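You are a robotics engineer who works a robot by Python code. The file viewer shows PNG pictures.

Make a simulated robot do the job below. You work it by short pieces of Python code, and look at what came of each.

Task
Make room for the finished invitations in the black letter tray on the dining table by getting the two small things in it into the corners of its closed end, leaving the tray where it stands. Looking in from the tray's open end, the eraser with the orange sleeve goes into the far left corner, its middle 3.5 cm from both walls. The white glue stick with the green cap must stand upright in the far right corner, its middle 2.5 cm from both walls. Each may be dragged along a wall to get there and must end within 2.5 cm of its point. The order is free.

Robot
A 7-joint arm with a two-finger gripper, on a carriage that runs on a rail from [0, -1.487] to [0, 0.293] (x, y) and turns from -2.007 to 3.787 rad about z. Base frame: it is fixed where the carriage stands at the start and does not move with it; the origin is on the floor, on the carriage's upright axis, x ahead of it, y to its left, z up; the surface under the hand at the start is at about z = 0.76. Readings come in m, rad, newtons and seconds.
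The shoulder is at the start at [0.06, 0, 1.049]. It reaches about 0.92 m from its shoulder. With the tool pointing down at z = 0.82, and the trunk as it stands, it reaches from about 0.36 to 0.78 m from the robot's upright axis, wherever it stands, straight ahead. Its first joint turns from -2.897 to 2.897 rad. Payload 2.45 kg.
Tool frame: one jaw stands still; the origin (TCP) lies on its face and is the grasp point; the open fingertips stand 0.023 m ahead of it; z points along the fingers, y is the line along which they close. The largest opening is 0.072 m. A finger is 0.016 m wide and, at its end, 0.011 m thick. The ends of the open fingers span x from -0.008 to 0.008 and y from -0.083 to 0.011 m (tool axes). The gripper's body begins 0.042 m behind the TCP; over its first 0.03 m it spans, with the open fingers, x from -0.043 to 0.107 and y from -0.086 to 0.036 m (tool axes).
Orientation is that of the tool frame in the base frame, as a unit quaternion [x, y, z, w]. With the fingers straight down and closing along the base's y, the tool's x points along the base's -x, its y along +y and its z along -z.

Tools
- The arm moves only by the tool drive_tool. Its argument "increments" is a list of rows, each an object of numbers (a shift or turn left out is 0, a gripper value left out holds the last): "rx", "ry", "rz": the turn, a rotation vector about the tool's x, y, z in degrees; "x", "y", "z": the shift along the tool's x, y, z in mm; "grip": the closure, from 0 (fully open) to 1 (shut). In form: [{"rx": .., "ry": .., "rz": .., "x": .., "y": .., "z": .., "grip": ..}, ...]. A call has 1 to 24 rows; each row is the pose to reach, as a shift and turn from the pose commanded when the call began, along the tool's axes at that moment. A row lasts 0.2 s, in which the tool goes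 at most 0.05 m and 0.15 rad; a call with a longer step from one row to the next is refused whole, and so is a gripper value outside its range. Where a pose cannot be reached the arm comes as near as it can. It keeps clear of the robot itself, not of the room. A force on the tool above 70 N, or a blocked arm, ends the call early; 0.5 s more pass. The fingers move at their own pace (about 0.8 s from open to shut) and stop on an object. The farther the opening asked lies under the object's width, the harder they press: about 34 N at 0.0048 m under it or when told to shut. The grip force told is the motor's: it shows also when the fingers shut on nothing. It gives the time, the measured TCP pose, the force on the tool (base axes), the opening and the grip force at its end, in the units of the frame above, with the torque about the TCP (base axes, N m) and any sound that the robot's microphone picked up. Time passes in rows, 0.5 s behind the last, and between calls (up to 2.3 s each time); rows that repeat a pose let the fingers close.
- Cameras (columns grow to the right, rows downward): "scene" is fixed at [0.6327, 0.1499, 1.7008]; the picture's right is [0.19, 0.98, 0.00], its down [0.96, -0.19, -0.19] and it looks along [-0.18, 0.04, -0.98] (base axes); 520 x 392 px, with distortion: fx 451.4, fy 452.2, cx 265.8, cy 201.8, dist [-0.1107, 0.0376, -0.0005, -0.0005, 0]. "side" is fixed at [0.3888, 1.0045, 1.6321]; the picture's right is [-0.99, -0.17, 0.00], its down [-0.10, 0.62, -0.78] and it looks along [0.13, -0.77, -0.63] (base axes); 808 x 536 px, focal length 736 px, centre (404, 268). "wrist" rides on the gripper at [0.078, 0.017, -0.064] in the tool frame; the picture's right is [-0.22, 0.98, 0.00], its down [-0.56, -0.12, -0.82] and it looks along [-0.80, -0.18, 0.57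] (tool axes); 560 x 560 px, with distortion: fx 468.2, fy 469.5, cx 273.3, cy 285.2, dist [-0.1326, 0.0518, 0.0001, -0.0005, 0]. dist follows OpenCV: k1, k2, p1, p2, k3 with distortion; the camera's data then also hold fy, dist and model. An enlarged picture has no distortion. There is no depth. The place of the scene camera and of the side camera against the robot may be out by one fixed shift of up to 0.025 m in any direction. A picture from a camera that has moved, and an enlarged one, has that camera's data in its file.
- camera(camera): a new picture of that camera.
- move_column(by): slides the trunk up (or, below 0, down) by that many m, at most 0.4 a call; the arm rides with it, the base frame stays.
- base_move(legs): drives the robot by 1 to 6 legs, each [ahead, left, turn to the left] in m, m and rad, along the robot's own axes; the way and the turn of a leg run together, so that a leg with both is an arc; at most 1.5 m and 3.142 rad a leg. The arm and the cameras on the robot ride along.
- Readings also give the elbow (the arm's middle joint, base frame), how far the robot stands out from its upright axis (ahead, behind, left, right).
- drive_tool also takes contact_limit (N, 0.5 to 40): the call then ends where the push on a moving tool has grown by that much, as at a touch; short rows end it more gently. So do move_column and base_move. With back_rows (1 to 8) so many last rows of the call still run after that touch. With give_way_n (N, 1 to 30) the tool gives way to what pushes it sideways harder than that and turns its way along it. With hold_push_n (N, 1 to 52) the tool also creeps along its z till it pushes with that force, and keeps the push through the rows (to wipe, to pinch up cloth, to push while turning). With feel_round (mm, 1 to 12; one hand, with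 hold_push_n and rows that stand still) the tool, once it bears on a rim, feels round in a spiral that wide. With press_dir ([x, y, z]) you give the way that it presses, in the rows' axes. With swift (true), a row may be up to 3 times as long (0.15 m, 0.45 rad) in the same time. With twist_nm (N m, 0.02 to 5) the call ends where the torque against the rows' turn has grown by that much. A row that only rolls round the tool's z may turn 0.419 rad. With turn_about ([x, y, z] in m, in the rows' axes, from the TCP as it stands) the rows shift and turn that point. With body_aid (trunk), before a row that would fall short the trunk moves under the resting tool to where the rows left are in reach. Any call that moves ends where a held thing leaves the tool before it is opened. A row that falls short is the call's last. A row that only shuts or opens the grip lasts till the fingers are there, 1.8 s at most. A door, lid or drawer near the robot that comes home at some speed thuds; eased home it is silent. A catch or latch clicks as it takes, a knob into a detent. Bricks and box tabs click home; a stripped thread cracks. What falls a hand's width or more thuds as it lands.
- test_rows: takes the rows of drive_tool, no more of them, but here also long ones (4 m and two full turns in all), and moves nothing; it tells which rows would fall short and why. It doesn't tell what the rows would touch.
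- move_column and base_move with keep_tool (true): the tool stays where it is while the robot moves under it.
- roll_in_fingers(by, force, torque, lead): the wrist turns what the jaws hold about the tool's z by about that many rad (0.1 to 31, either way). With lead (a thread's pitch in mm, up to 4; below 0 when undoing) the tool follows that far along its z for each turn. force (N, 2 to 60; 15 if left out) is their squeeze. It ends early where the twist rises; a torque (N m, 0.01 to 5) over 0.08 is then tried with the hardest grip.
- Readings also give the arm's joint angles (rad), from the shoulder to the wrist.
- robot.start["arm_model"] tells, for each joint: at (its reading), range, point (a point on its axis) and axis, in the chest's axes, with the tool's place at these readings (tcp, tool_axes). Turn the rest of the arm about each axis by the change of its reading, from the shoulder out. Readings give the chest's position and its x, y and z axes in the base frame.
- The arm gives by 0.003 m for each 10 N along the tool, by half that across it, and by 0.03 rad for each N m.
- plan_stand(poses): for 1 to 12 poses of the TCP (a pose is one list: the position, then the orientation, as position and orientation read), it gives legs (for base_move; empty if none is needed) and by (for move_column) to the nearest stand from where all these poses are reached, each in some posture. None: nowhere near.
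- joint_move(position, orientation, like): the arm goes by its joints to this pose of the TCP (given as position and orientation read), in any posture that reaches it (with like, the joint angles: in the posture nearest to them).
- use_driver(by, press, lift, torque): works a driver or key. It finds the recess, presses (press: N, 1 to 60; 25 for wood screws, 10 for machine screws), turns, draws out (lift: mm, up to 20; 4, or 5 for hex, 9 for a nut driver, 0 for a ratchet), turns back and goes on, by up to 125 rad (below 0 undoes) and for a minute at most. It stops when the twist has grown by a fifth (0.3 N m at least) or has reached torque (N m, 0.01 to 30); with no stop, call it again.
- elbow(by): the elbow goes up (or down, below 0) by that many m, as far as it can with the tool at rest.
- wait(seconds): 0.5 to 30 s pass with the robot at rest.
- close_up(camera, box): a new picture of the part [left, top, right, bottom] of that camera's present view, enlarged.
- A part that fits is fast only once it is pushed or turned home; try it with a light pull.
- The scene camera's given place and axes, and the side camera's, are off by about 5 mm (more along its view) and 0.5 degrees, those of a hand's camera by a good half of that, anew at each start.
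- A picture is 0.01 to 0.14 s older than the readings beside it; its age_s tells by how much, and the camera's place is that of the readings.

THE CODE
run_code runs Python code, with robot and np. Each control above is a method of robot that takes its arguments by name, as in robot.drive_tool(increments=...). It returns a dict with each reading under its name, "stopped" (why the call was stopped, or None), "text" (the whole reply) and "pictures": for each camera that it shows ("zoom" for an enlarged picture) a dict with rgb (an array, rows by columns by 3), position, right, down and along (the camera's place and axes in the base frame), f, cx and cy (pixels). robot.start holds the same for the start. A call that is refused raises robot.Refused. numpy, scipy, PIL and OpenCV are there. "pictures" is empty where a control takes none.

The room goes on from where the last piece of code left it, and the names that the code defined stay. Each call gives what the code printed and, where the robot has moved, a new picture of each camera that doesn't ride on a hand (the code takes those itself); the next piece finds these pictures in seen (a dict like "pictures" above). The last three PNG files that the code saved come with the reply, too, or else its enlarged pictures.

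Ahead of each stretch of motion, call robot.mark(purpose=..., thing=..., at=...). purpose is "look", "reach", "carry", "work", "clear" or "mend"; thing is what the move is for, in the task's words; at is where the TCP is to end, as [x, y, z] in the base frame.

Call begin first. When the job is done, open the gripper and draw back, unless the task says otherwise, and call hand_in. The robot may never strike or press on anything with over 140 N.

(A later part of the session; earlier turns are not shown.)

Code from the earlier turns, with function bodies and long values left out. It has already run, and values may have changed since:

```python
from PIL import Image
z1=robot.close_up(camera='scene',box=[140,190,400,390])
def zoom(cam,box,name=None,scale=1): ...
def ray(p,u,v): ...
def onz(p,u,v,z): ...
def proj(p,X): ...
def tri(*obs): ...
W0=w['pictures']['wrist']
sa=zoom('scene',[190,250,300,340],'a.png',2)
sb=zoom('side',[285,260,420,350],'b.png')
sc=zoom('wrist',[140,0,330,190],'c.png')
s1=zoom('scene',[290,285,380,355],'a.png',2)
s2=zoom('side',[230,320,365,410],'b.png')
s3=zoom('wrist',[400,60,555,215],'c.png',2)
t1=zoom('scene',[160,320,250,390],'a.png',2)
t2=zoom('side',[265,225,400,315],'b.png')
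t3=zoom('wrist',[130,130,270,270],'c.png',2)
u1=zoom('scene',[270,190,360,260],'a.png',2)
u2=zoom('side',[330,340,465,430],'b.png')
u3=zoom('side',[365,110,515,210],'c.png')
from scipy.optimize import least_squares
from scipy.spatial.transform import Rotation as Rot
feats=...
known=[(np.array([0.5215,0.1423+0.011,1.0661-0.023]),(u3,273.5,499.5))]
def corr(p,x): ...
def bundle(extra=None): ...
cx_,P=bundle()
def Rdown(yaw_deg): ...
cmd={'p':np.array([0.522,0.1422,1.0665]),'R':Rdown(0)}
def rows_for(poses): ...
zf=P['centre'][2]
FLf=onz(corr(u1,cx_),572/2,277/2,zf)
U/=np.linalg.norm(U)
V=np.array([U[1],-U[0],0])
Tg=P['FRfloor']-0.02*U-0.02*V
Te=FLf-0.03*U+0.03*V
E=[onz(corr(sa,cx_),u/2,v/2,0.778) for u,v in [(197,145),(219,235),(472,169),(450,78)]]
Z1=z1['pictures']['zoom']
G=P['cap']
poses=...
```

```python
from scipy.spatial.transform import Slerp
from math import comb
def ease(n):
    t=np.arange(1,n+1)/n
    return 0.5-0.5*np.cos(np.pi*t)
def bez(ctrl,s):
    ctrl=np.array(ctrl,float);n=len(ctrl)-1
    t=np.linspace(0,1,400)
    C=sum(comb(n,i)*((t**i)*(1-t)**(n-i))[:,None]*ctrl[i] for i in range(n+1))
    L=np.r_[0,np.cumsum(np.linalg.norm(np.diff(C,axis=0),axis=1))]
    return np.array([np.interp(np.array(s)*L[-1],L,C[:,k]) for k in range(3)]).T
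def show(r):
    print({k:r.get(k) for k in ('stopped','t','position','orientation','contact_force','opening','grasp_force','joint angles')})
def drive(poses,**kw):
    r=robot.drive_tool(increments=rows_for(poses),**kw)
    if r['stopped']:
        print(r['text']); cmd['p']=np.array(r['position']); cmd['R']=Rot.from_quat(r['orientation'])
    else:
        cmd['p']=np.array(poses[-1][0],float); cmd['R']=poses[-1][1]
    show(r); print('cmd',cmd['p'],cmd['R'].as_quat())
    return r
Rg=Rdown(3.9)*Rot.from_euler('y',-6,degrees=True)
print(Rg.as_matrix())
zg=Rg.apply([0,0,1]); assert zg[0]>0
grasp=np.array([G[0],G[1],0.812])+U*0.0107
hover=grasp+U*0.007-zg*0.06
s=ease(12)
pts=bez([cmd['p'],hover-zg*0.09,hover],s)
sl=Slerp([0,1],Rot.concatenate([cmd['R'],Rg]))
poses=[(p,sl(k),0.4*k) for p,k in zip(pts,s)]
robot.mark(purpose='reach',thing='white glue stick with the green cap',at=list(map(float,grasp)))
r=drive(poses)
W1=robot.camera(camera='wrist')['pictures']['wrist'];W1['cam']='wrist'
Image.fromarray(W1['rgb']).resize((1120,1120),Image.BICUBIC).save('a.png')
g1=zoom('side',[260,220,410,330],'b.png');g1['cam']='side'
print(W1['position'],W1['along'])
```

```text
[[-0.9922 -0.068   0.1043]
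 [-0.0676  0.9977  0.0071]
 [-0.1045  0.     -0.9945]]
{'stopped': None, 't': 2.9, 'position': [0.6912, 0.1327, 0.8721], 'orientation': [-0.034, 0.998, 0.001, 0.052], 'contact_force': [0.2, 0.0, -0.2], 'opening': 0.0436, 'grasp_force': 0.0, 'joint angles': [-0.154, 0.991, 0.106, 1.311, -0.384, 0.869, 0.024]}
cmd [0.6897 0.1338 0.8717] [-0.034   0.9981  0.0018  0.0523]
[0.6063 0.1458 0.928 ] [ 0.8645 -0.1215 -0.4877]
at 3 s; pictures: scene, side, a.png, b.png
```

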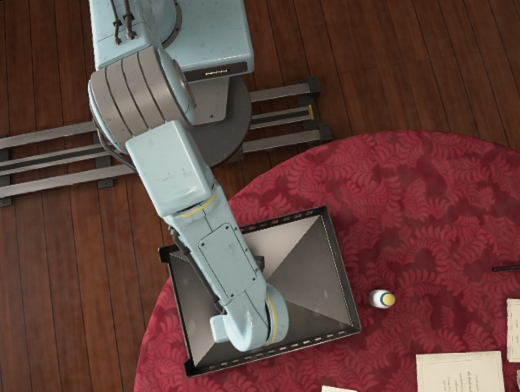

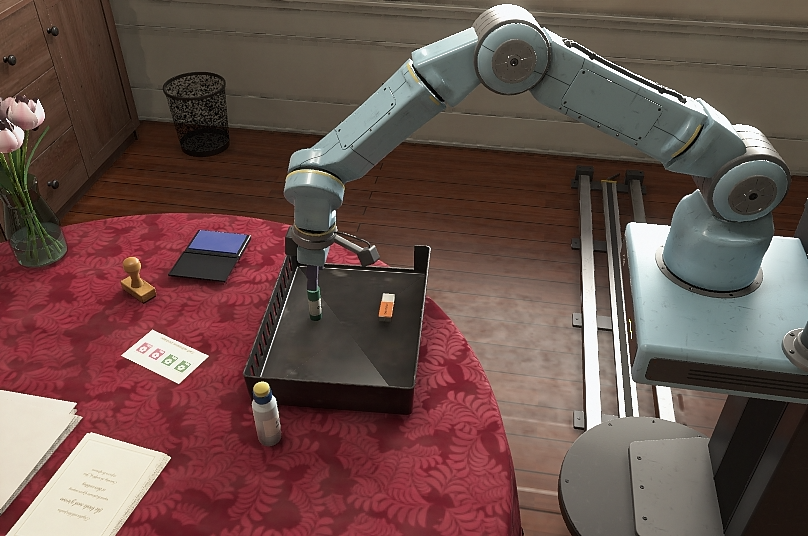

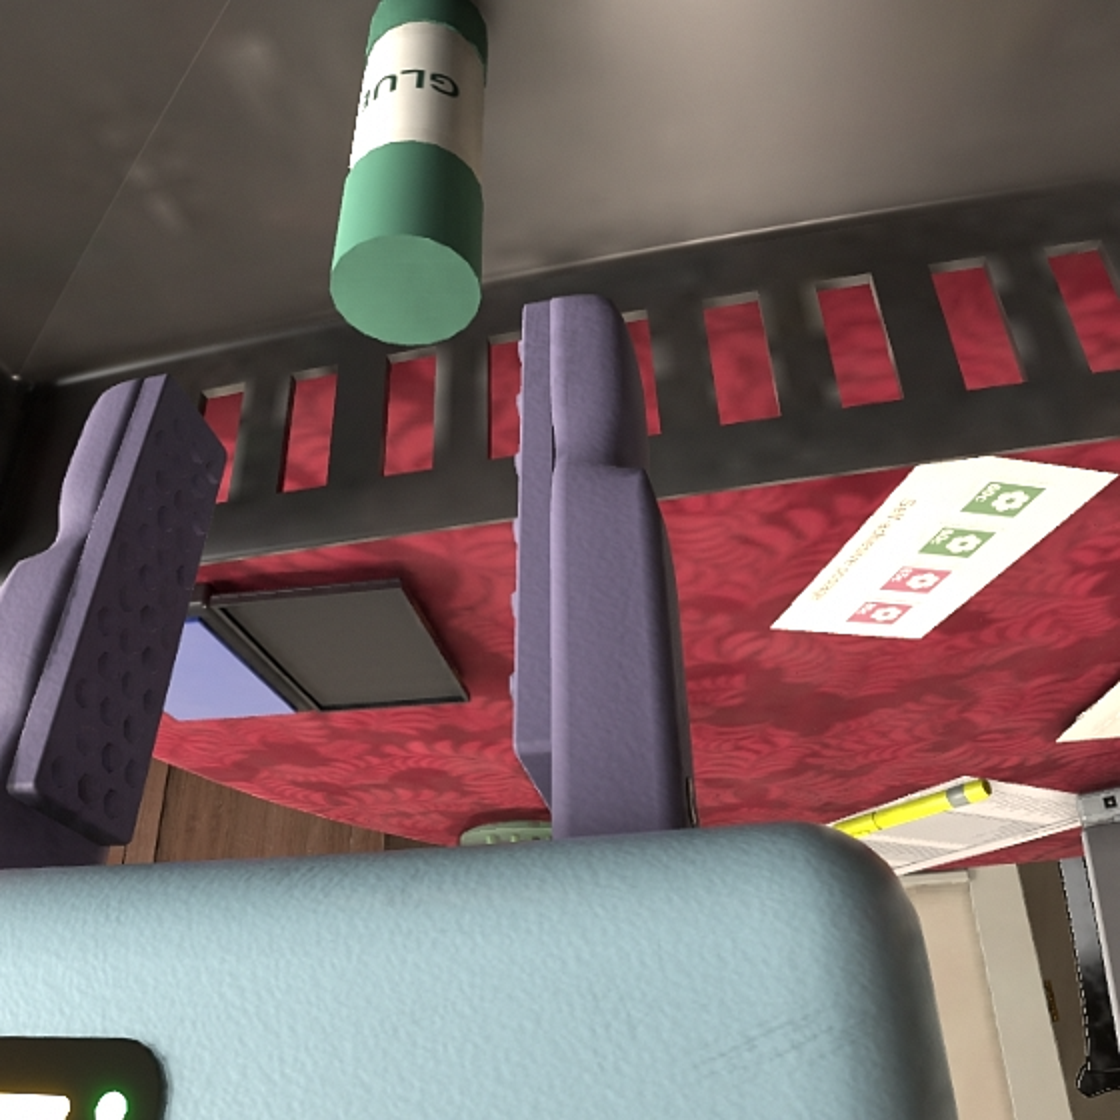

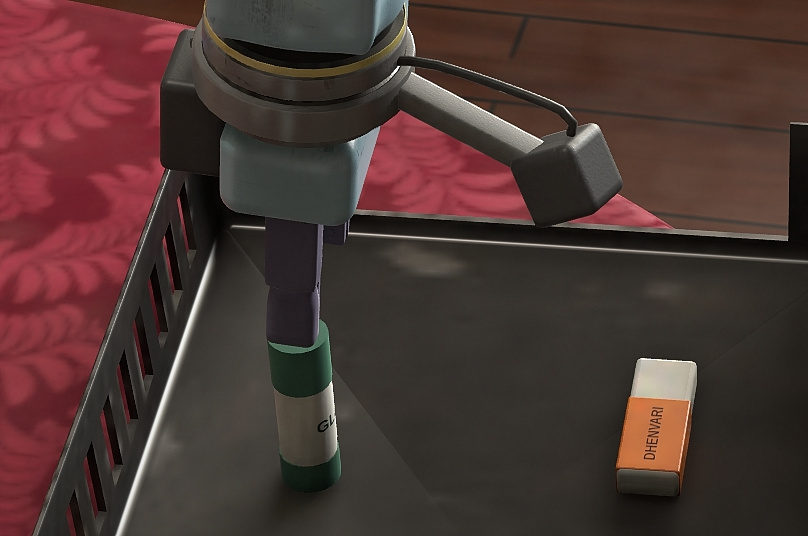

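```python
feats['cap'].append((W1,405.5/2,288/2))
feats['NRfloor'].append((W1,17/2,377/2))
feats['s2']=[(W1,337/2,366/2),(t3,873/2,509/2),(t1,889/2,431/2)]
feats['s1']=[(W1,246/2,381/2),(t3,701/2,546/2),(t1,634/2,499/2)]
feats['s3']=[(W1,386/2,355/2),(t3,961/2,489/2),(t1,951/2,411/2)]
mount=np.array([0.078,0.017,-0.064])
tcp1=np.array([0.6910,0.1337,0.8721]); tcp0=np.array([0.5226,0.1422,1.0668])
W1['position']=tcp1+Rg.apply(mount)
for p in (sc,s3,t3,W0): p['position']=tcp0+Rdown(0).apply(mount)
known=[(tcp0+Rdown(0).apply([0,.0105,.0225]),(u3,273.5,499.5)),
 (tcp1+Rg.apply([0,.0105,.0225]),(g1,291,345)),
 (tcp1+Rg.apply([.008,0,.023]),(W1,524/2,305/2)),
 (tcp1+Rg.apply([.008,-.0436,.023]),(W1,167/2,374/2)),
 (tcp1+Rg.apply([-.008,-.0436,.023]),(W1,227/2,452/2))]
cx_,P=bundle()
q=corr(W1,cx_)
a=onz(q,330/2,285/2,P['cap'][2]);b=onz(q,481/2,294/2,P['cap'][2]);print('cap dia',np.linalg.norm(a-b),(a-b)@U)
print('cap in tool',Rg.inv().apply(P['cap']-tcp1))
for X,(p,u,v) in known: print(proj(corr(p,cx_),X),u,v)
```

```text
cost 1448.6560133461246 
 [[-0.0078 -0.0204 -0.0141]
 [-0.0042  0.0017  0.0022]
 [ 0.0043  0.038  -0.0446]
 [ 0.0012  0.0017 -0.0037]
 [-0.0054 -0.0158 -0.0203]
 [-0.0027  0.0018  0.0059]
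 [ 0.0111  0.0479 -0.0026]]
sleeve [0.5896 0.0826 0.7889] [0.001  0.001  0.0016]
centre [0.6309 0.1546 0.779 ] [0.0011 0.0009 0.0015]
cap [0.6915 0.1234 0.8372] [0.0011 0.0009 0.0013]
FRfloor [0.7283 0.3225 0.7787] [0.0014 0.001  0.0015]
slotA [0.7351 0.3044 0.7913] [0.0014 0.001  0.0017]
slotB [0.7361 0.2927 0.7912] [0.0014 0.001  0.0017]
NRfloor [0.7567 0.0095 0.7787] [0.0013 0.0013 0.0014]
notch [0.7391 0.0031 0.7848] [0.0013 0.0013 0.0015]
posttop [ 0.7395 -0.001   0.8359] [0.0012 0.0012 0.0013]
FRtop [0.7345 0.3284 0.8368] [0.0013 0.001  0.0013]
FLtop [0.4942 0.3033 0.8371] [0.001  0.0012 0.0013]
sleeve2 [0.5685 0.0802 0.7885] [0.001  0.0012 0.0017]
sleeve3 [0.5644 0.1159 0.789 ] [0.001  0.0011 0.0016]
sleeve4 [0.5861 0.1185 0.7892] [0.001  0.001  0.0015]
s2 [0.7524 0.0863 0.7943] [0.0013 0.001  0.0015]
s1 [0.7636 0.0529 0.7818] [0.0014 0.0011 0.0015]
s3 [0.7508 0.0975 0.7946] [0.0014 0.001  0.0015]
cap dia 0.0189610222068551 -0.018056805128269068
cap in tool [ 0.0038 -0.0103  0.0347]
[270.317  499.8558] 273.5 499.5
[278.1789 340.0288] 291 345
[258.5707 148.1773] 262.0 152.5
[ 80.4773 179.7724] 83.5 187.0
[109.7555 224.441 ] 113.5 226.0
at 3 s; pictures: none, as the robot has not moved
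```

```python
feats['s2'][0]=(W1,246/2,381/2)
feats['s1']=feats['s1'][1:]
feats['s3'][0]=(W1,291/2,375/2)
cx_,P=bundle()
q=corr(W1,cx_)
a=onz(q,330/2,285/2,P['cap'][2]);b=onz(q,481/2,294/2,P['cap'][2]);print('cap dia',np.linalg.norm(a-b),(a-b)@U)
print('cap in tool',Rg.inv().apply(P['cap']-tcp1))
for X,(p,u,v) in known: print(proj(corr(p,cx_),X),u,v)
for n in feats: print(n,[np.round((proj(corr(p,cx_),P[n])-[u,v])/p['f']*np.linalg.norm(P[n]-p['position'])*1000,1) for p,u,v in feats[n]])
```

```text
cost 1054.6879499605013 
 [[ 0.001  -0.0166 -0.0179]
 [-0.0033 -0.0032  0.0027]
 [-0.      0.0221 -0.0137]
 [-0.0041  0.0011  0.0019]
 [-0.0012 -0.0039 -0.0033]
 [ 0.0014 -0.0008  0.012 ]
 [ 0.0047  0.0025 -0.0034]]
sleeve [0.5927 0.0699 0.781 ] [0.001  0.0011 0.0016]
centre [0.6361 0.141  0.7709] [0.0011 0.001  0.0015]
cap [0.6957 0.1144 0.8324] [0.0011 0.001  0.0013]
FRfloor [0.7376 0.3054 0.7703] [0.0014 0.001  0.0015]
slotA [0.7441 0.2876 0.7827] [0.0015 0.001  0.0018]
slotB [0.7448 0.2759 0.7827] [0.0015 0.001  0.0018]
NRfloor [ 0.761  -0.0076  0.7705] [0.0013 0.0015 0.0015]
notch [ 0.7415 -0.0152  0.7776] [0.0013 0.0015 0.0016]
posttop [ 0.742  -0.0186  0.8283] [0.0013 0.0014 0.0013]
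FRtop [0.7441 0.3128 0.8281] [0.0014 0.001  0.0013]
FLtop [0.5019 0.2943 0.8281] [0.001  0.0012 0.0014]
sleeve2 [0.5712 0.0676 0.7801] [0.001  0.0013 0.0017]
sleeve3 [0.568  0.1036 0.7803] [0.001  0.0012 0.0017]
sleeve4 [0.59   0.1063 0.7814] [0.001  0.0011 0.0016]
s2 [0.753  0.0673 0.7937] [0.0013 0.0012 0.0015]
s1 [0.7617 0.0315 0.7838] [0.0014 0.0013 0.0018]
s3 [0.7517 0.0784 0.7946] [0.0013 0.0011 0.0015]
cap dia 0.019072514017048195 -0.01805468324179401
cap in tool [ 0.0008 -0.0196  0.0398]
[274.7838 499.3168] 273.5 499.5
[279.2241 352.5465] 291 345
[260.7253 148.2591] 262.0 152.5
[ 76.8785 183.3147] 83.5 187.0
[109.6606 228.8824] 113.5 226.0
sleeve [array([1. , 0.7]), array([ 0.2, -0.3]), array([-0.7, -0.3])]
centre [array([2.9, 0.6]), array([-2.6, -0.6])]
cap [array([2.8, 0.8]), array([ 0.3, -0.2]), array([-2.7, -0.5])]
FRfloor [array([ 0.3, -0.4]), array([-0.3,  0.3])]
slotA [array([ 0.8, -0.4]), array([-0.8,  0.1])]
slotB [array([ 1. , -0.5]), array([-0.9,  0.2])]
NRfloor [array([3.5, 1.8]), array([ 0.3, -0.1]), array([-0.9,  0.3]), array([-4.3, -0.8])]
notch [array([2., 1.]), array([-1.8, -0.4]), array([ 0.4, -0.2])]
posttop [array([2.5, 1.2]), array([-2.6, -0.1]), array([0.5, 0.4])]
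FRtop [array([ 2.4, -1.6]), array([ 0.2, -0. ]), array([-2. ,  0.9])]
FLtop [array([-0.2, -0.3]), array([-0.4,  0.1])]
sleeve2 [array([0.2, 0.3]), array([ 0.4, -0. ])]
sleeve3 [array([0., 0.]), array([ 0., -0.])]
sleeve4 [array([1.4, 0.6]), array([-0.1, -0.4]), array([-1. , -0.5])]
s2 [array([3.3, 1.4]), array([ 8.3, -0.3]), array([-11. ,  -2.2])]
s1 [array([-2., -0.]), array([1.9, 0.3])]
s3 [array([3.9, 1. ]), array([7.9, 0. ]), array([-11.2,  -2. ])]
at 3 s; pictures: none, as the robot has not moved
```

```python
feats['s2']=[(t3,873/2,509/2),(t1,762/2,465/2)]
feats['s3']=[(t3,961/2,489/2),(t1,824/2,446/2)]
cx_,P=bundle()
q=corr(W1,cx_)
for n in ('s1','s2','s3'): print(n,2*proj(q,P[n]))
a=onz(q,330/2,285/2,P['cap'][2]);b=onz(q,481/2,294/2,P['cap'][2]);print('cap dia',np.linalg.norm(a-b),(a-b)@U)
print('cap in tool',Rg.inv().apply(P['cap']-tcp1))
for X,(p,u,v) in known: print(proj(corr(p,cx_),X),u,v)
for n in feats: print(n,[np.round((proj(corr(p,cx_),P[n])-[u,v])/p['f']*np.linalg.norm(P[n]-p['position'])*1000,1) for p,u,v in feats[n]])
```

```text
cost 25.773542627648705 
 [[ 0.0032  0.0069 -0.0052]
 [-0.0007 -0.0019 -0.0027]
 [-0.0018 -0.0017 -0.0089]
 [-0.0022  0.0022  0.0016]
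 [ 0.0013 -0.0003  0.0025]
 [ 0.0023  0.0004  0.005 ]
 [ 0.0015 -0.001   0.0023]]
sleeve [0.5933 0.07   0.7764] [0.001  0.0012 0.0017]
centre [0.6379 0.143  0.7672] [0.0011 0.0011 0.0016]
cap [0.6987 0.1157 0.8296] [0.0011 0.001  0.0013]
FRfloor [0.7424 0.3107 0.767 ] [0.0015 0.0011 0.0016]
slotA [0.7489 0.2926 0.7802] [0.0015 0.0011 0.0018]
slotB [0.7497 0.2806 0.7802] [0.0015 0.0011 0.0018]
NRfloor [ 0.7646 -0.0114  0.767 ] [0.0013 0.0015 0.0015]
notch [ 0.7457 -0.0178  0.7737] [0.0013 0.0015 0.0017]
posttop [ 0.7458 -0.0206  0.8263] [0.0013 0.0015 0.0014]
FRtop [0.7493 0.3187 0.8261] [0.0014 0.0011 0.0014]
FLtop [0.5019 0.3019 0.8262] [0.001  0.0013 0.0014]
sleeve2 [0.5717 0.0691 0.7768] [0.001  0.0013 0.0018]
sleeve3 [0.5685 0.1061 0.7772] [0.001  0.0012 0.0018]
sleeve4 [0.5908 0.1075 0.7769] [0.001  0.0011 0.0016]
s2 [0.7654 0.0543 0.78  ] [0.0014 0.0013 0.0019]
s1 [0.767  0.0304 0.7797] [0.0014 0.0014 0.0019]
s3 [0.7642 0.0662 0.7804] [0.0014 0.0013 0.0019]
s1 [157.4063 399.3415]
s2 [245.7018 382.8702]
s3 [291.0022 374.0039]
cap dia 0.020679209675887815 -0.019512673048632485
cap in tool [-0.002  -0.0185  0.0429]
[273.0813 496.9328] 273.5 499.5
[289.5631 345.258 ] 291 345
[258.5537 150.9019] 262.0 152.5
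[ 86.4126 184.5587] 83.5 187.0
[116.8796 227.2648] 113.5 226.0
sleeve [array([-0.5,  0.2]), array([0.5, 0. ]), array([0.6, 0.1])]
centre [array([1.5, 0.2]), array([-1.4, -0.2])]
cap [array([-0.3,  0.1]), array([0.4, 0.2]), array([0.3, 0.3])]
FRfloor [array([-0.5,  0.4]), array([ 0.4, -0.2])]
slotA [array([-0.3,  0.2]), array([ 0.3, -0.1])]
slotB [array([-0.2,  0.1]), array([ 0.2, -0.1])]
NRfloor [array([ 0.1, -0.1]), array([ 0.2, -0.1]), array([-0.2, -0.5]), array([-0.1, -0.1])]
notch [array([ 0.1, -0. ]), array([-0.1, -0.1]), array([-0.1, -0.1])]
posttop [array([-0.1, -0.2]), array([-0.2,  0.3]), array([-0.2,  0.4])]
FRtop [array([ 0.8, -0.6]), array([0.1, 0. ]), array([-0.7,  0.4])]
FLtop [array([-0.2, -0.4]), array([-0.5,  0.1])]
sleeve2 [array([0., 0.]), array([ 0., -0.])]
sleeve3 [array([-0.1, -0.2]), array([-0.2,  0. ])]
sleeve4 [array([-0.2,  0.3]), array([ 0.2, -0.1]), array([ 0.3, -0.1])]
s2 [array([ 0.1, -0. ]), array([-0.1, -0. ])]
s1 [array([ 0., -0.]), array([-0., -0.])]
s3 [array([-0.1,  0. ]), array([0.1, 0. ])]
at 3 s; pictures: none, as the robot has not moved
```

```python
cmd['p']=np.array([0.6908,0.1337,0.872])
G=P['cap']
grasp=np.array([G[0],G[1],0.811])+U*0.0105-V*0.0005
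s=ease(7)
pts=bez([cmd['p'],grasp+U*0.008-zg*0.01,grasp+U*0.007,grasp],s)
gs=[0.4,0.4,0.4,0.4,0.45,0.52,0.6]
poses=[(p,Rg,g) for p,g in zip(pts,gs)]+[(grasp,Rg,0.77)]
robot.mark(purpose='reach',thing='white glue stick with the green cap',at=list(map(float,grasp)))
r=drive(poses)
W2=robot.camera(camera='wrist')['pictures']['wrist'];W2['cam']='wrist'
Image.fromarray(W2['rgb']).save('a.png')
g2=zoom('side',[260,220,410,330],'b.png');g2['cam']='side'
```

```text
{'stopped': None, 't': 6.0, 'position': [0.6977, 0.126, 0.8099], 'orientation': [-0.034, 0.998, 0.0, 0.051], 'contact_force': [0.2, 0.0, -0.1], 'opening': 0.0201, 'grasp_force': 20.2, 'joint angles': [-0.145, 1.105, 0.101, 1.272, -0.37, 0.78, 0.042]}
cmd [0.6975 0.1261 0.811 ] [-0.034   0.9981  0.0018  0.0523]
at 6 s; pictures: scene, side, a.png, b.png
```

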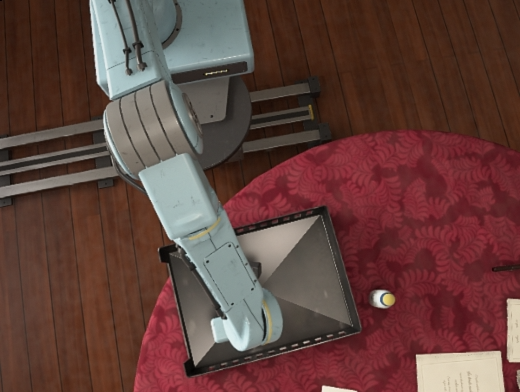

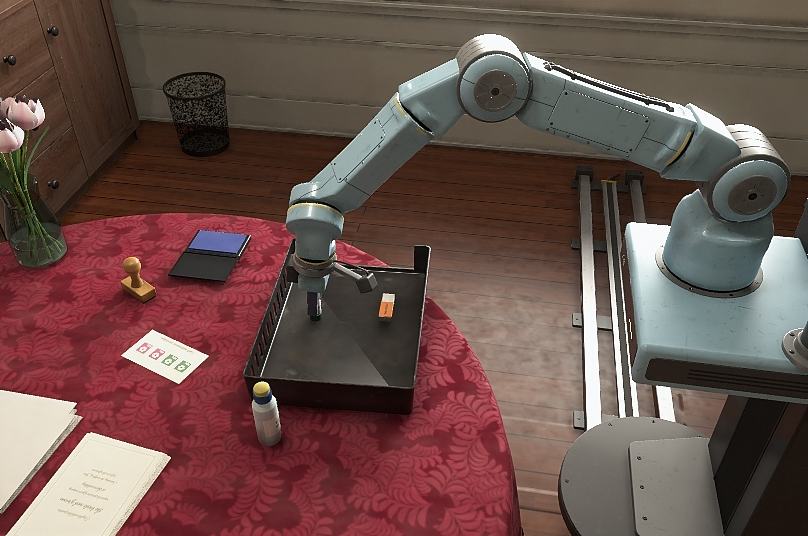

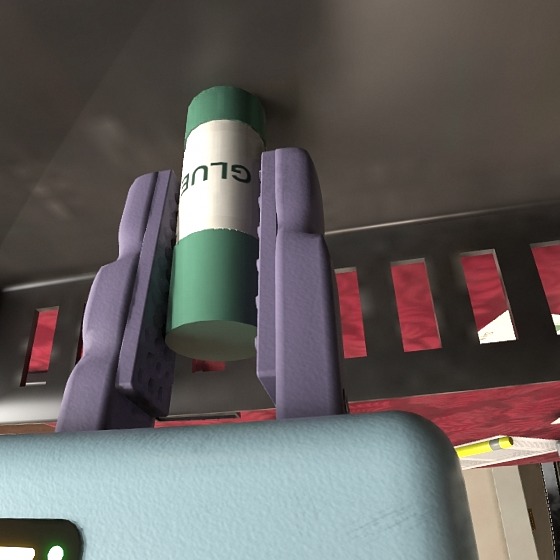

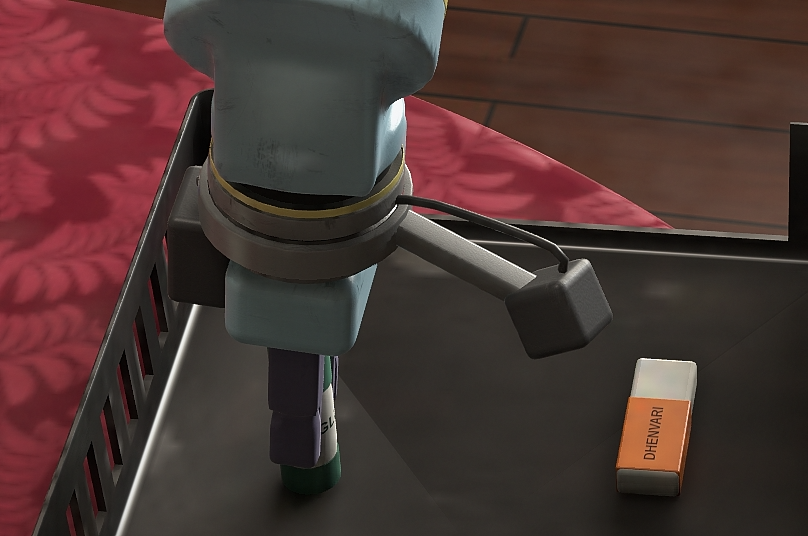

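```python
U=P['FRfloor']-P['NRfloor'];U[2]=0;U/=np.linalg.norm(U);V=np.array([U[1],-U[0],0]);Z=np.array([0,0,1.])
Tg=P['FRfloor']-0.02*U-0.02*V
off=grasp-np.array([G[0],G[1],Tg[2]])
place=Tg-0.003*U+off
print(Tg,place)
end=place+Z*0.006
s=ease(11)
pts=bez([cmd['p'],cmd['p']+Z*0.035,end+Z*0.025-0.008*U-0.004*V,end],s)
poses=[(p,Rg,None) for p in pts]
t=robot.test_rows(increments=rows_for(poses+[(place-Z*0.003,Rg,None),(place+Z*0.07,Rg,None)]))['text'];print(t)
assert 'every row' in t
robot.mark(purpose='carry',thing='white glue stick with the green cap',at=list(map(float,place)))
r=drive(poses)
W3=robot.camera(camera='wrist')['pictures']['wrist'];W3['cam']='wrist'
Image.fromarray(W3['rgb']).resize((1120,1120),Image.BICUBIC).save('a.png')
g3=zoom('side',[220,300,400,430],'b.png');g3['cam']='side'
print(2*proj(corr(W3,cx_),P['FRfloor']),2*proj(corr(W3,cx_),P['FRtop']))
```

```text
[0.7239 0.2894 0.767 ] [0.7228 0.2968 0.811 ]
every row is in reach
{'stopped': None, 't': 8.6, 'position': [0.7231, 0.2967, 0.8178], 'orientation': [-0.034, 0.998, 0.0, 0.051], 'contact_force': [0.3, 0.1, -0.1], 'opening': 0.0201, 'grasp_force': 21.0, 'joint angles': [-0.414, 1.325, 0.052, 0.716, -0.428, 1.185, 0.082]}
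cmd [0.7228 0.2968 0.817 ] [-0.034   0.9981  0.0018  0.0523]
[641.0212 286.9222] [746.0039 667.9421]
at 9 s; pictures: scene, side, a.png, b.png
```

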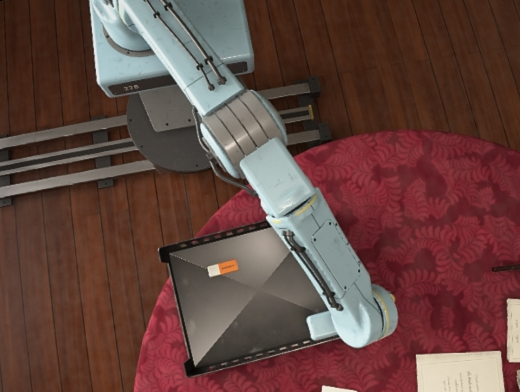

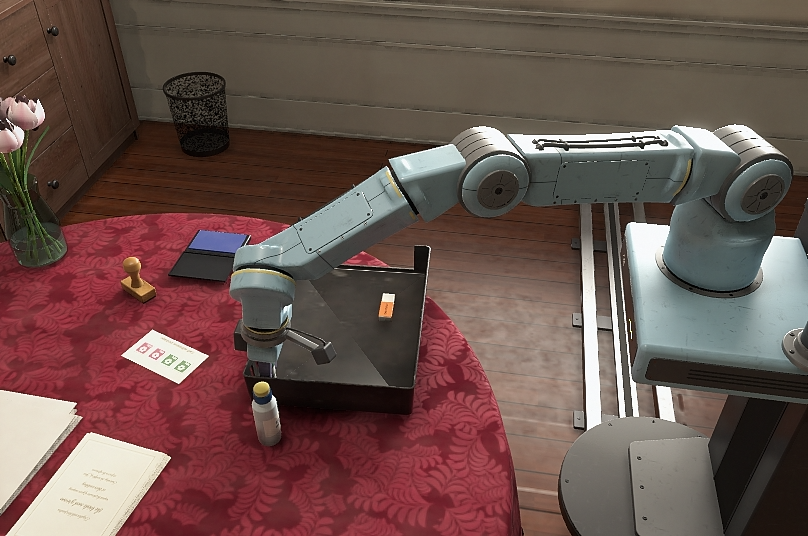

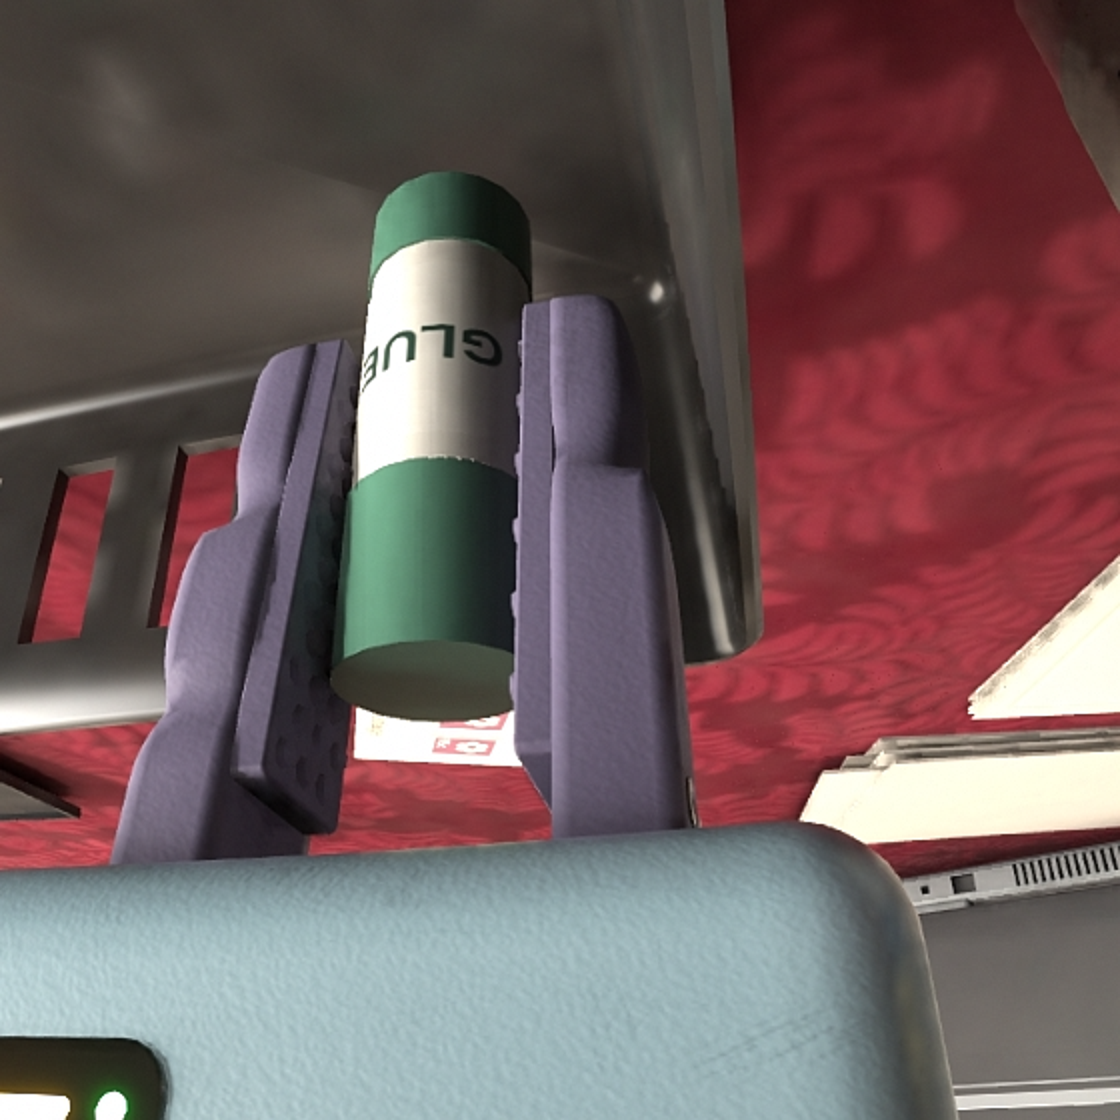

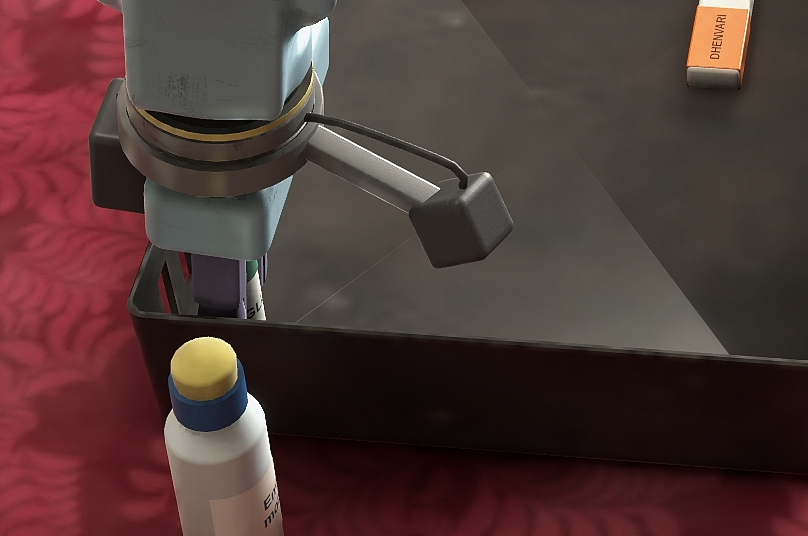

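```python
robot.mark(purpose='carry',thing='white glue stick with the green cap',at=list(map(float,place)))
poses=[(place+Z*d,Rg,None) for d in (0.0035,0.0015,0.0003,-0.0005,-0.0012)]
r=drive(poses,contact_limit=2.0)
W4=robot.camera(camera='wrist')['pictures']['wrist'];W4['cam']='wrist'
Image.fromarray(W4['rgb']).save('a.png')
```

```text
t: 10.5
position: [0.7236, 0.2958, 0.8092]
orientation: [-0.034, 0.998, 0.0, 0.051]
contact_force: [0.5, -0.5, -0.1]
wrist_torque: [-0.02, -0.02, -0.01]
opening: 0.0201
grasp_force: 20.9
joint angles: [-0.414, 1.337, 0.052, 0.71, -0.426, 1.175, 0.086]
elbow: [0.4274, 0.1643, 1.1058]
joints allow a turn about the tool's z of: [3.316, -3.316]
trunk travel left (down, up): [-0.532, 0.058]
robot x, y, heading: [-0.0, -0.0018, 0.001]
stands out: [0.762, 0.228, 0.503, 1.697]
chest position: [-0.0003, 0.0011, 1.0482]
chest axes: [[1.0, 0.0, 0.0], [0.0, 1.0, 0.0], [0.0, 0.0, 1.0]]
stopped in row 5: the force on the tool changed by as much as was asked; the commanded pose now lies on the row's line, as far along as the tool got
{'stopped': "stopped in row 5: the force on the tool changed by as much as was asked; the commanded pose now lies on the row's line, as far along as the tool got", 't': 10.5, 'position': [0.7236, 0.2958, 0.8092], 'orientation': [-0.034, 0.998, 0.0, 0.051], 'contact_force': [0.5, -0.5, -0.1], 'opening': 0.0201, 'grasp_force': 20.9, 'joint angles': [-0.414, 1.337, 0.052, 0.71, -0.426, 1.175, 0.086]}
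cmd [0.7236 0.2958 0.8092] [-0.034   0.9981  0.      0.051 ]
at 10 s; pictures: scene, side, a.png
```

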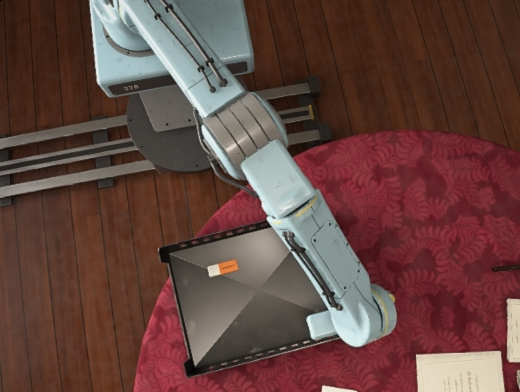

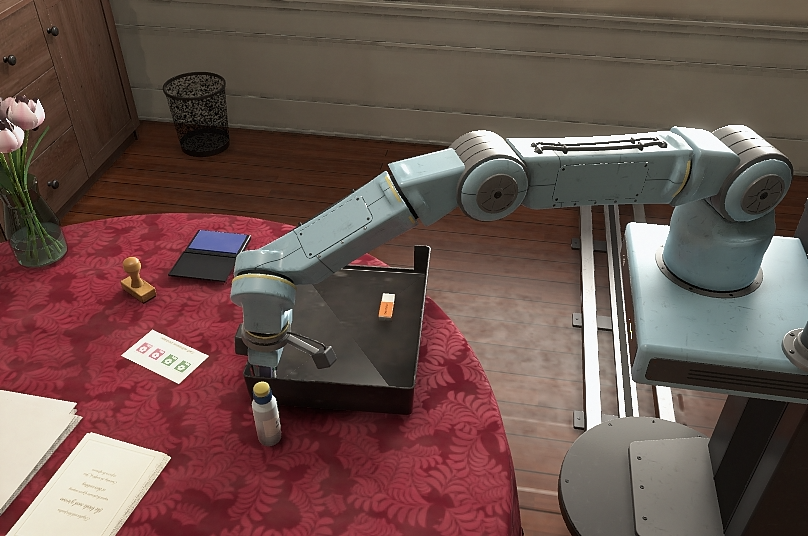

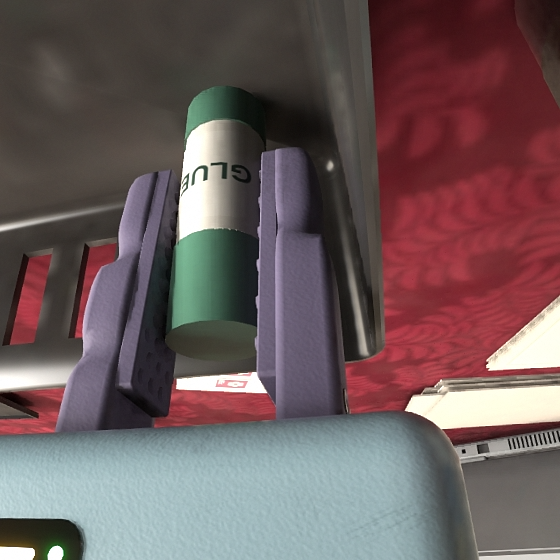

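```python
cmd['p']=place-Z*0.0009; cmd['R']=Rg
Ec=[onz(corr(sa,cx_),u/2,v/2,0.777) for u,v in [(197,145),(219,235),(472,169),(450,78)]]
E=np.mean(Ec,0); print('eraser',E)
Re=Rdown(94.1)
egrasp=np.array([E[0],E[1],0.792])-V*0.011
ehover=egrasp-V*0.008+Z*0.04
p0=cmd['p'].copy(); top=p0+U*0.003+Z*0.06-V*0.004
poses1=[(p0,Rg,0.45),(p0+U*0.0018+Z*0.001,Rg,0.45),(p0+U*0.0022+Z*0.012,Rg,0.45),(p0+U*0.003+Z*0.036-V*0.001,Rg,0.45),(top,Rg,0.45)]
n=14
wv=np.minimum(1,np.minimum(np.arange(n)+0.7,np.arange(n)[::-1]+0.7)/2.5); s=np.cumsum(wv)/wv.sum()
pts=bez([top,top+Z*0.025-0.04*U-0.04*V,ehover+Z*0.06,ehover],s)
sl=Slerp([0,1],Rot.concatenate([Rg,Re]))
poses2=[(p,sl(min(k,1)),0.45) for p,k in zip(pts,s)]
print(np.diff(s).max()*(Rg.inv()*Re).magnitude())
t=robot.test_rows(increments=rows_for(poses1+poses2+[(egrasp,Re,None)]))['text'];print(t)
assert 'every row' in t
robot.mark(purpose='clear',thing='white glue stick with the green cap',at=list(map(float,top)))
r=drive(poses1)
assert not r['stopped'] and r['opening']>0.035
robot.mark(purpose='reach',thing='eraser with the orange sleeve',at=list(map(float,egrasp)))
r=drive(poses2)
W5=robot.camera(camera='wrist')['pictures']['wrist'];W5['cam']='wrist'
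Image.fromarray(W5['rgb']).resize((1120,1120),Image.BICUBIC).save('a.png')
g5=zoom('side',[300,230,465,340],'b.png');g5['cam']='side'
h5=zoom('scene',[290,285,380,355],'c.png',2);h5['cam']='scene'
for n_ in ('sleeve','sleeve2','sleeve3','sleeve4'): print(n_,2*proj(corr(W5,cx_),P[n_]))
print(W5['position']-Re.apply(mount))
```

```text
eraser [0.5818 0.0781 0.777 ]
0.13230004274828644
every row is in reach
{'stopped': None, 't': 12.2, 'position': [0.7192, 0.2972, 0.8695], 'orientation': [-0.034, 0.998, 0.0, 0.051], 'contact_force': [0.1, 0.0, -0.1], 'opening': 0.0392, 'grasp_force': 0.1, 'joint angles': [-0.419, 1.227, 0.045, 0.77, -0.435, 1.237, 0.063]}
cmd [0.7186 0.2996 0.8701] [-0.034   0.9981  0.0018  0.0523]
{'stopped': None, 't': 15.5, 'position': [0.5611, 0.0791, 0.8322], 'orientation': [0.733, -0.68, 0.0, 0.001], 'contact_force': [0.0, 0.0, 0.6], 'opening': 0.0392, 'grasp_force': 0.0, 'joint angles': [0.101, 0.887, 0.367, 1.836, -0.745, 0.613, -1.143]}
cmd [0.5629 0.0768 0.832 ] [-0.7319  0.6814 -0.     -0.    ]
sleeve [291.3106 178.139 ]
sleeve2 [441.4472 149.8313]
sleeve3 [512.7239 355.1473]
sleeve4 [383.315 375.404]
[0.5611 0.0792 0.8314]
at 16 s; pictures: scene, side, a.png, b.png, c.png
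```

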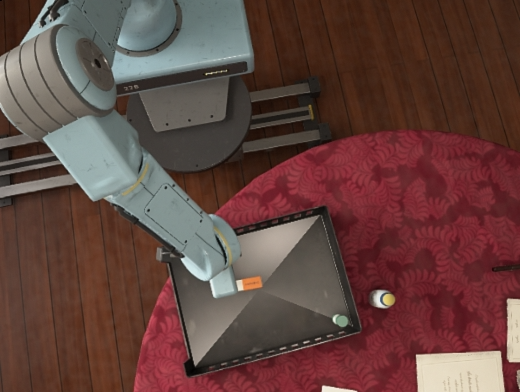

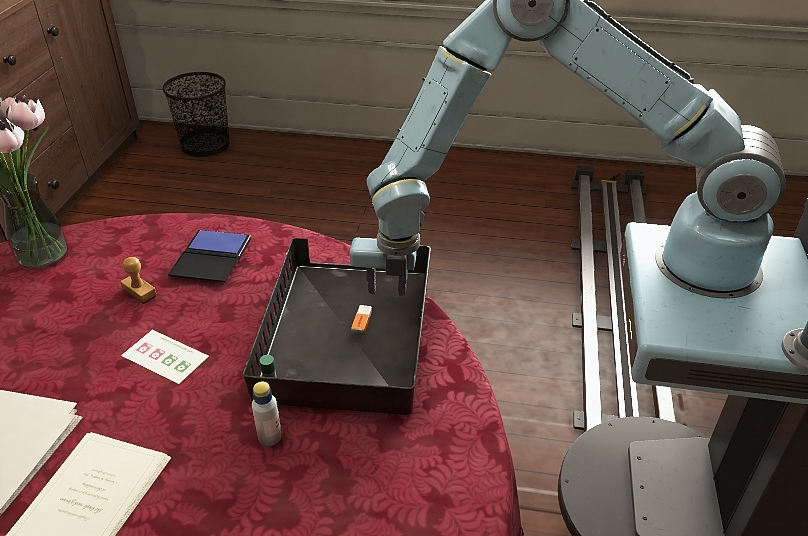

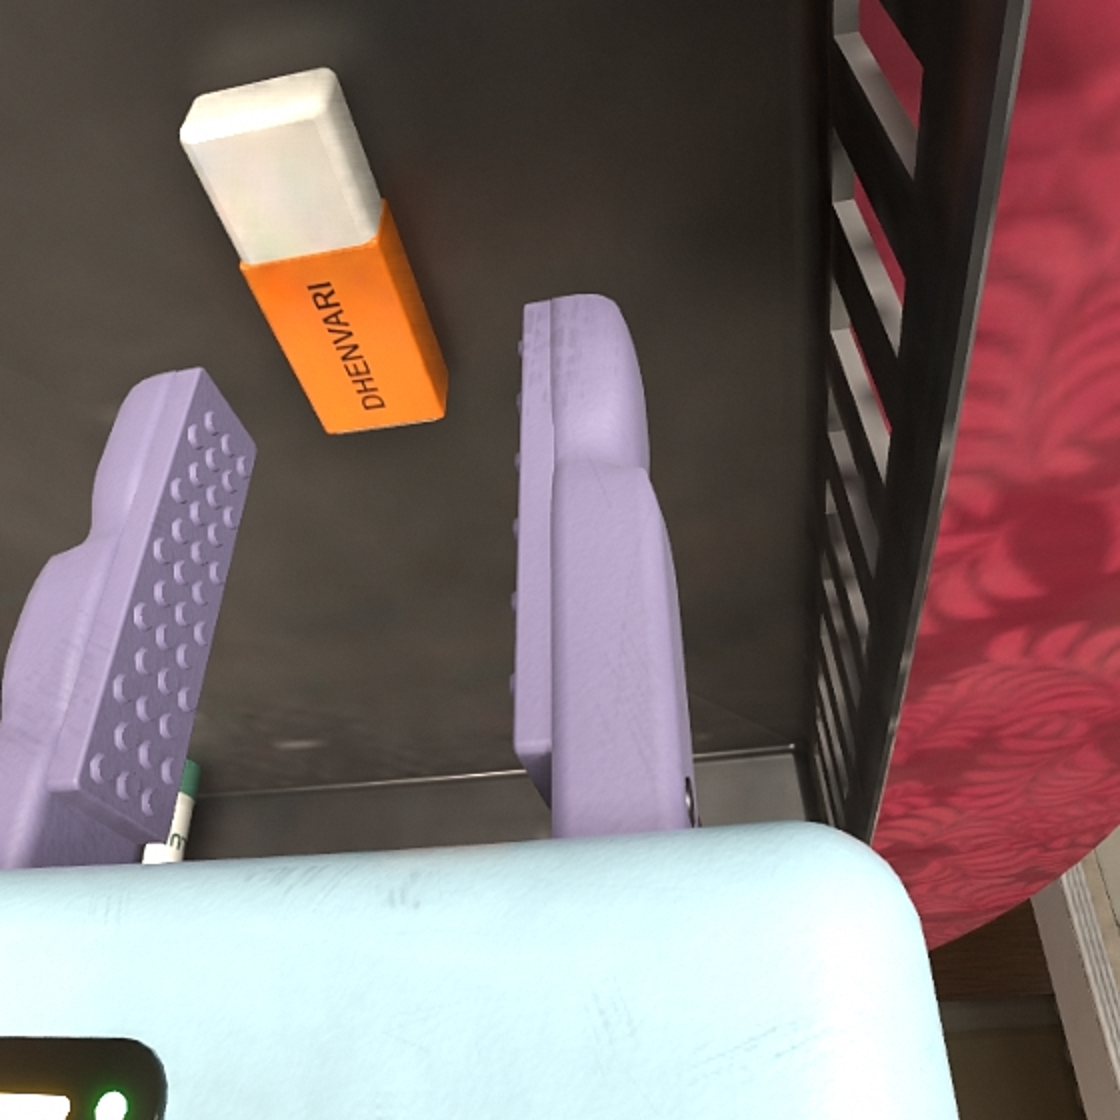

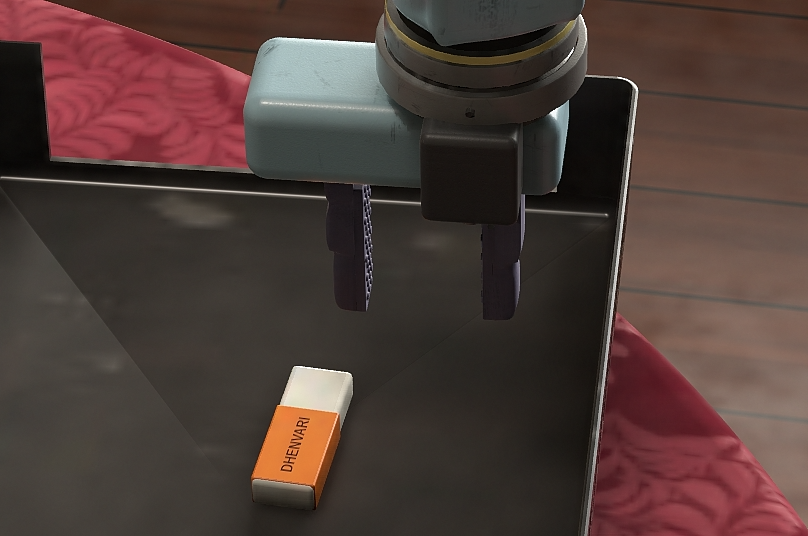

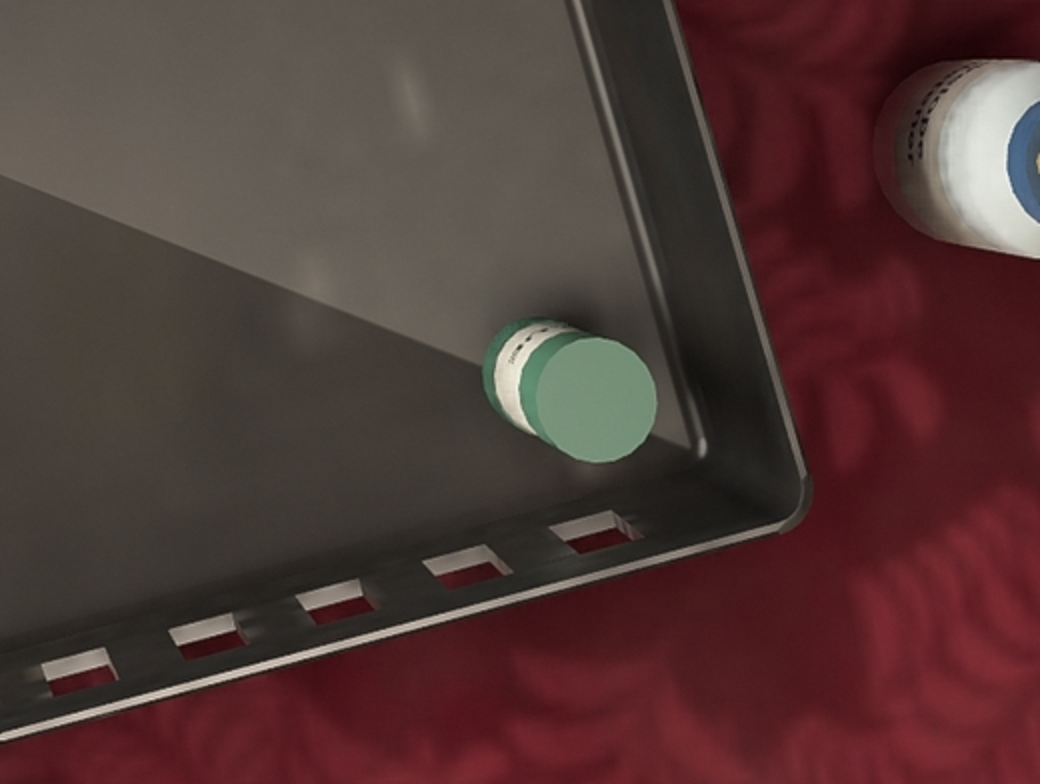

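```python
print(r['text'])
h6=zoom('scene',[205,250,295,320],'a.png',2);h6['cam']='scene'
g6=zoom('side',[300,270,435,360],'b.png');g6['cam']='side'
qs,qw=corr(g5,cx_),corr(W5,cx_)
for a,b in [((277,405),(241,266)),((340,413),(377,241)),((316,485),(444,417)),((251,477),(327,433))]:
    print(tri((qs,*a),(qw,b[0]/2,b[1]/2)),onz(qs,*a,0.777),onz(qw,b[0]/2,b[1]/2,0.777))
Gn=onz(corr(h5,cx_),596/2,399/2,P['cap'][2]);print('glue',Gn,(P['FRfloor']-Gn)@U+.005,(P['FRfloor']-Gn)@V+.005)
```

```text
t: 15.5
position: [0.5611, 0.0791, 0.8322]
orientation: [0.733, -0.68, 0.0, 0.001]
contact_force: [0.0, 0.0, 0.6]
wrist_torque: [-0.01, 0.01, 0.01]
opening: 0.0392
grasp_force: 0.0
joint angles: [0.101, 0.887, 0.367, 1.836, -0.745, 0.613, -1.143]
elbow: [0.395, -0.0227, 1.2784]
joints allow a turn about the tool's z of: [6.283, -2.094]
trunk travel left (down, up): [-0.532, 0.058]
robot x, y, heading: [-0.0, -0.0018, 0.001]
stands out: [0.641, 0.228, 0.503, 1.697]
chest position: [-0.0004, 0.0012, 1.0482]
chest axes: [[1.0, 0.0, 0.0001], [0.0, 1.0, -0.0001], [-0.0001, 0.0001, 1.0]]
(array([0.6244, 0.0946, 0.7607]), [0.009584995763168193, 0.009584995763168092]) [0.6297 0.1071 0.777 ] [0.6057 0.0824 0.777 ]
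(array([0.6003, 0.0939, 0.7609]), [0.01052801104270385, 0.010528011042703627]) [0.6071 0.1075 0.777 ] [0.5842 0.0816 0.777 ]
(array([0.5991, 0.1344, 0.7637]), [0.01170046994880022, 0.011700469948800148]) [0.6078 0.1445 0.777 ] [0.5829 0.1185 0.777 ]
(array([0.6232, 0.1354, 0.7634]), [0.010857301770179469, 0.010857301770179888]) [0.6306 0.1443 0.777 ] [0.6046 0.1192 0.777 ]
glue [0.7238 0.2867 0.8296] 0.027712167389445593 0.02521339816442232
at 16 s; pictures: a.png, b.png
```

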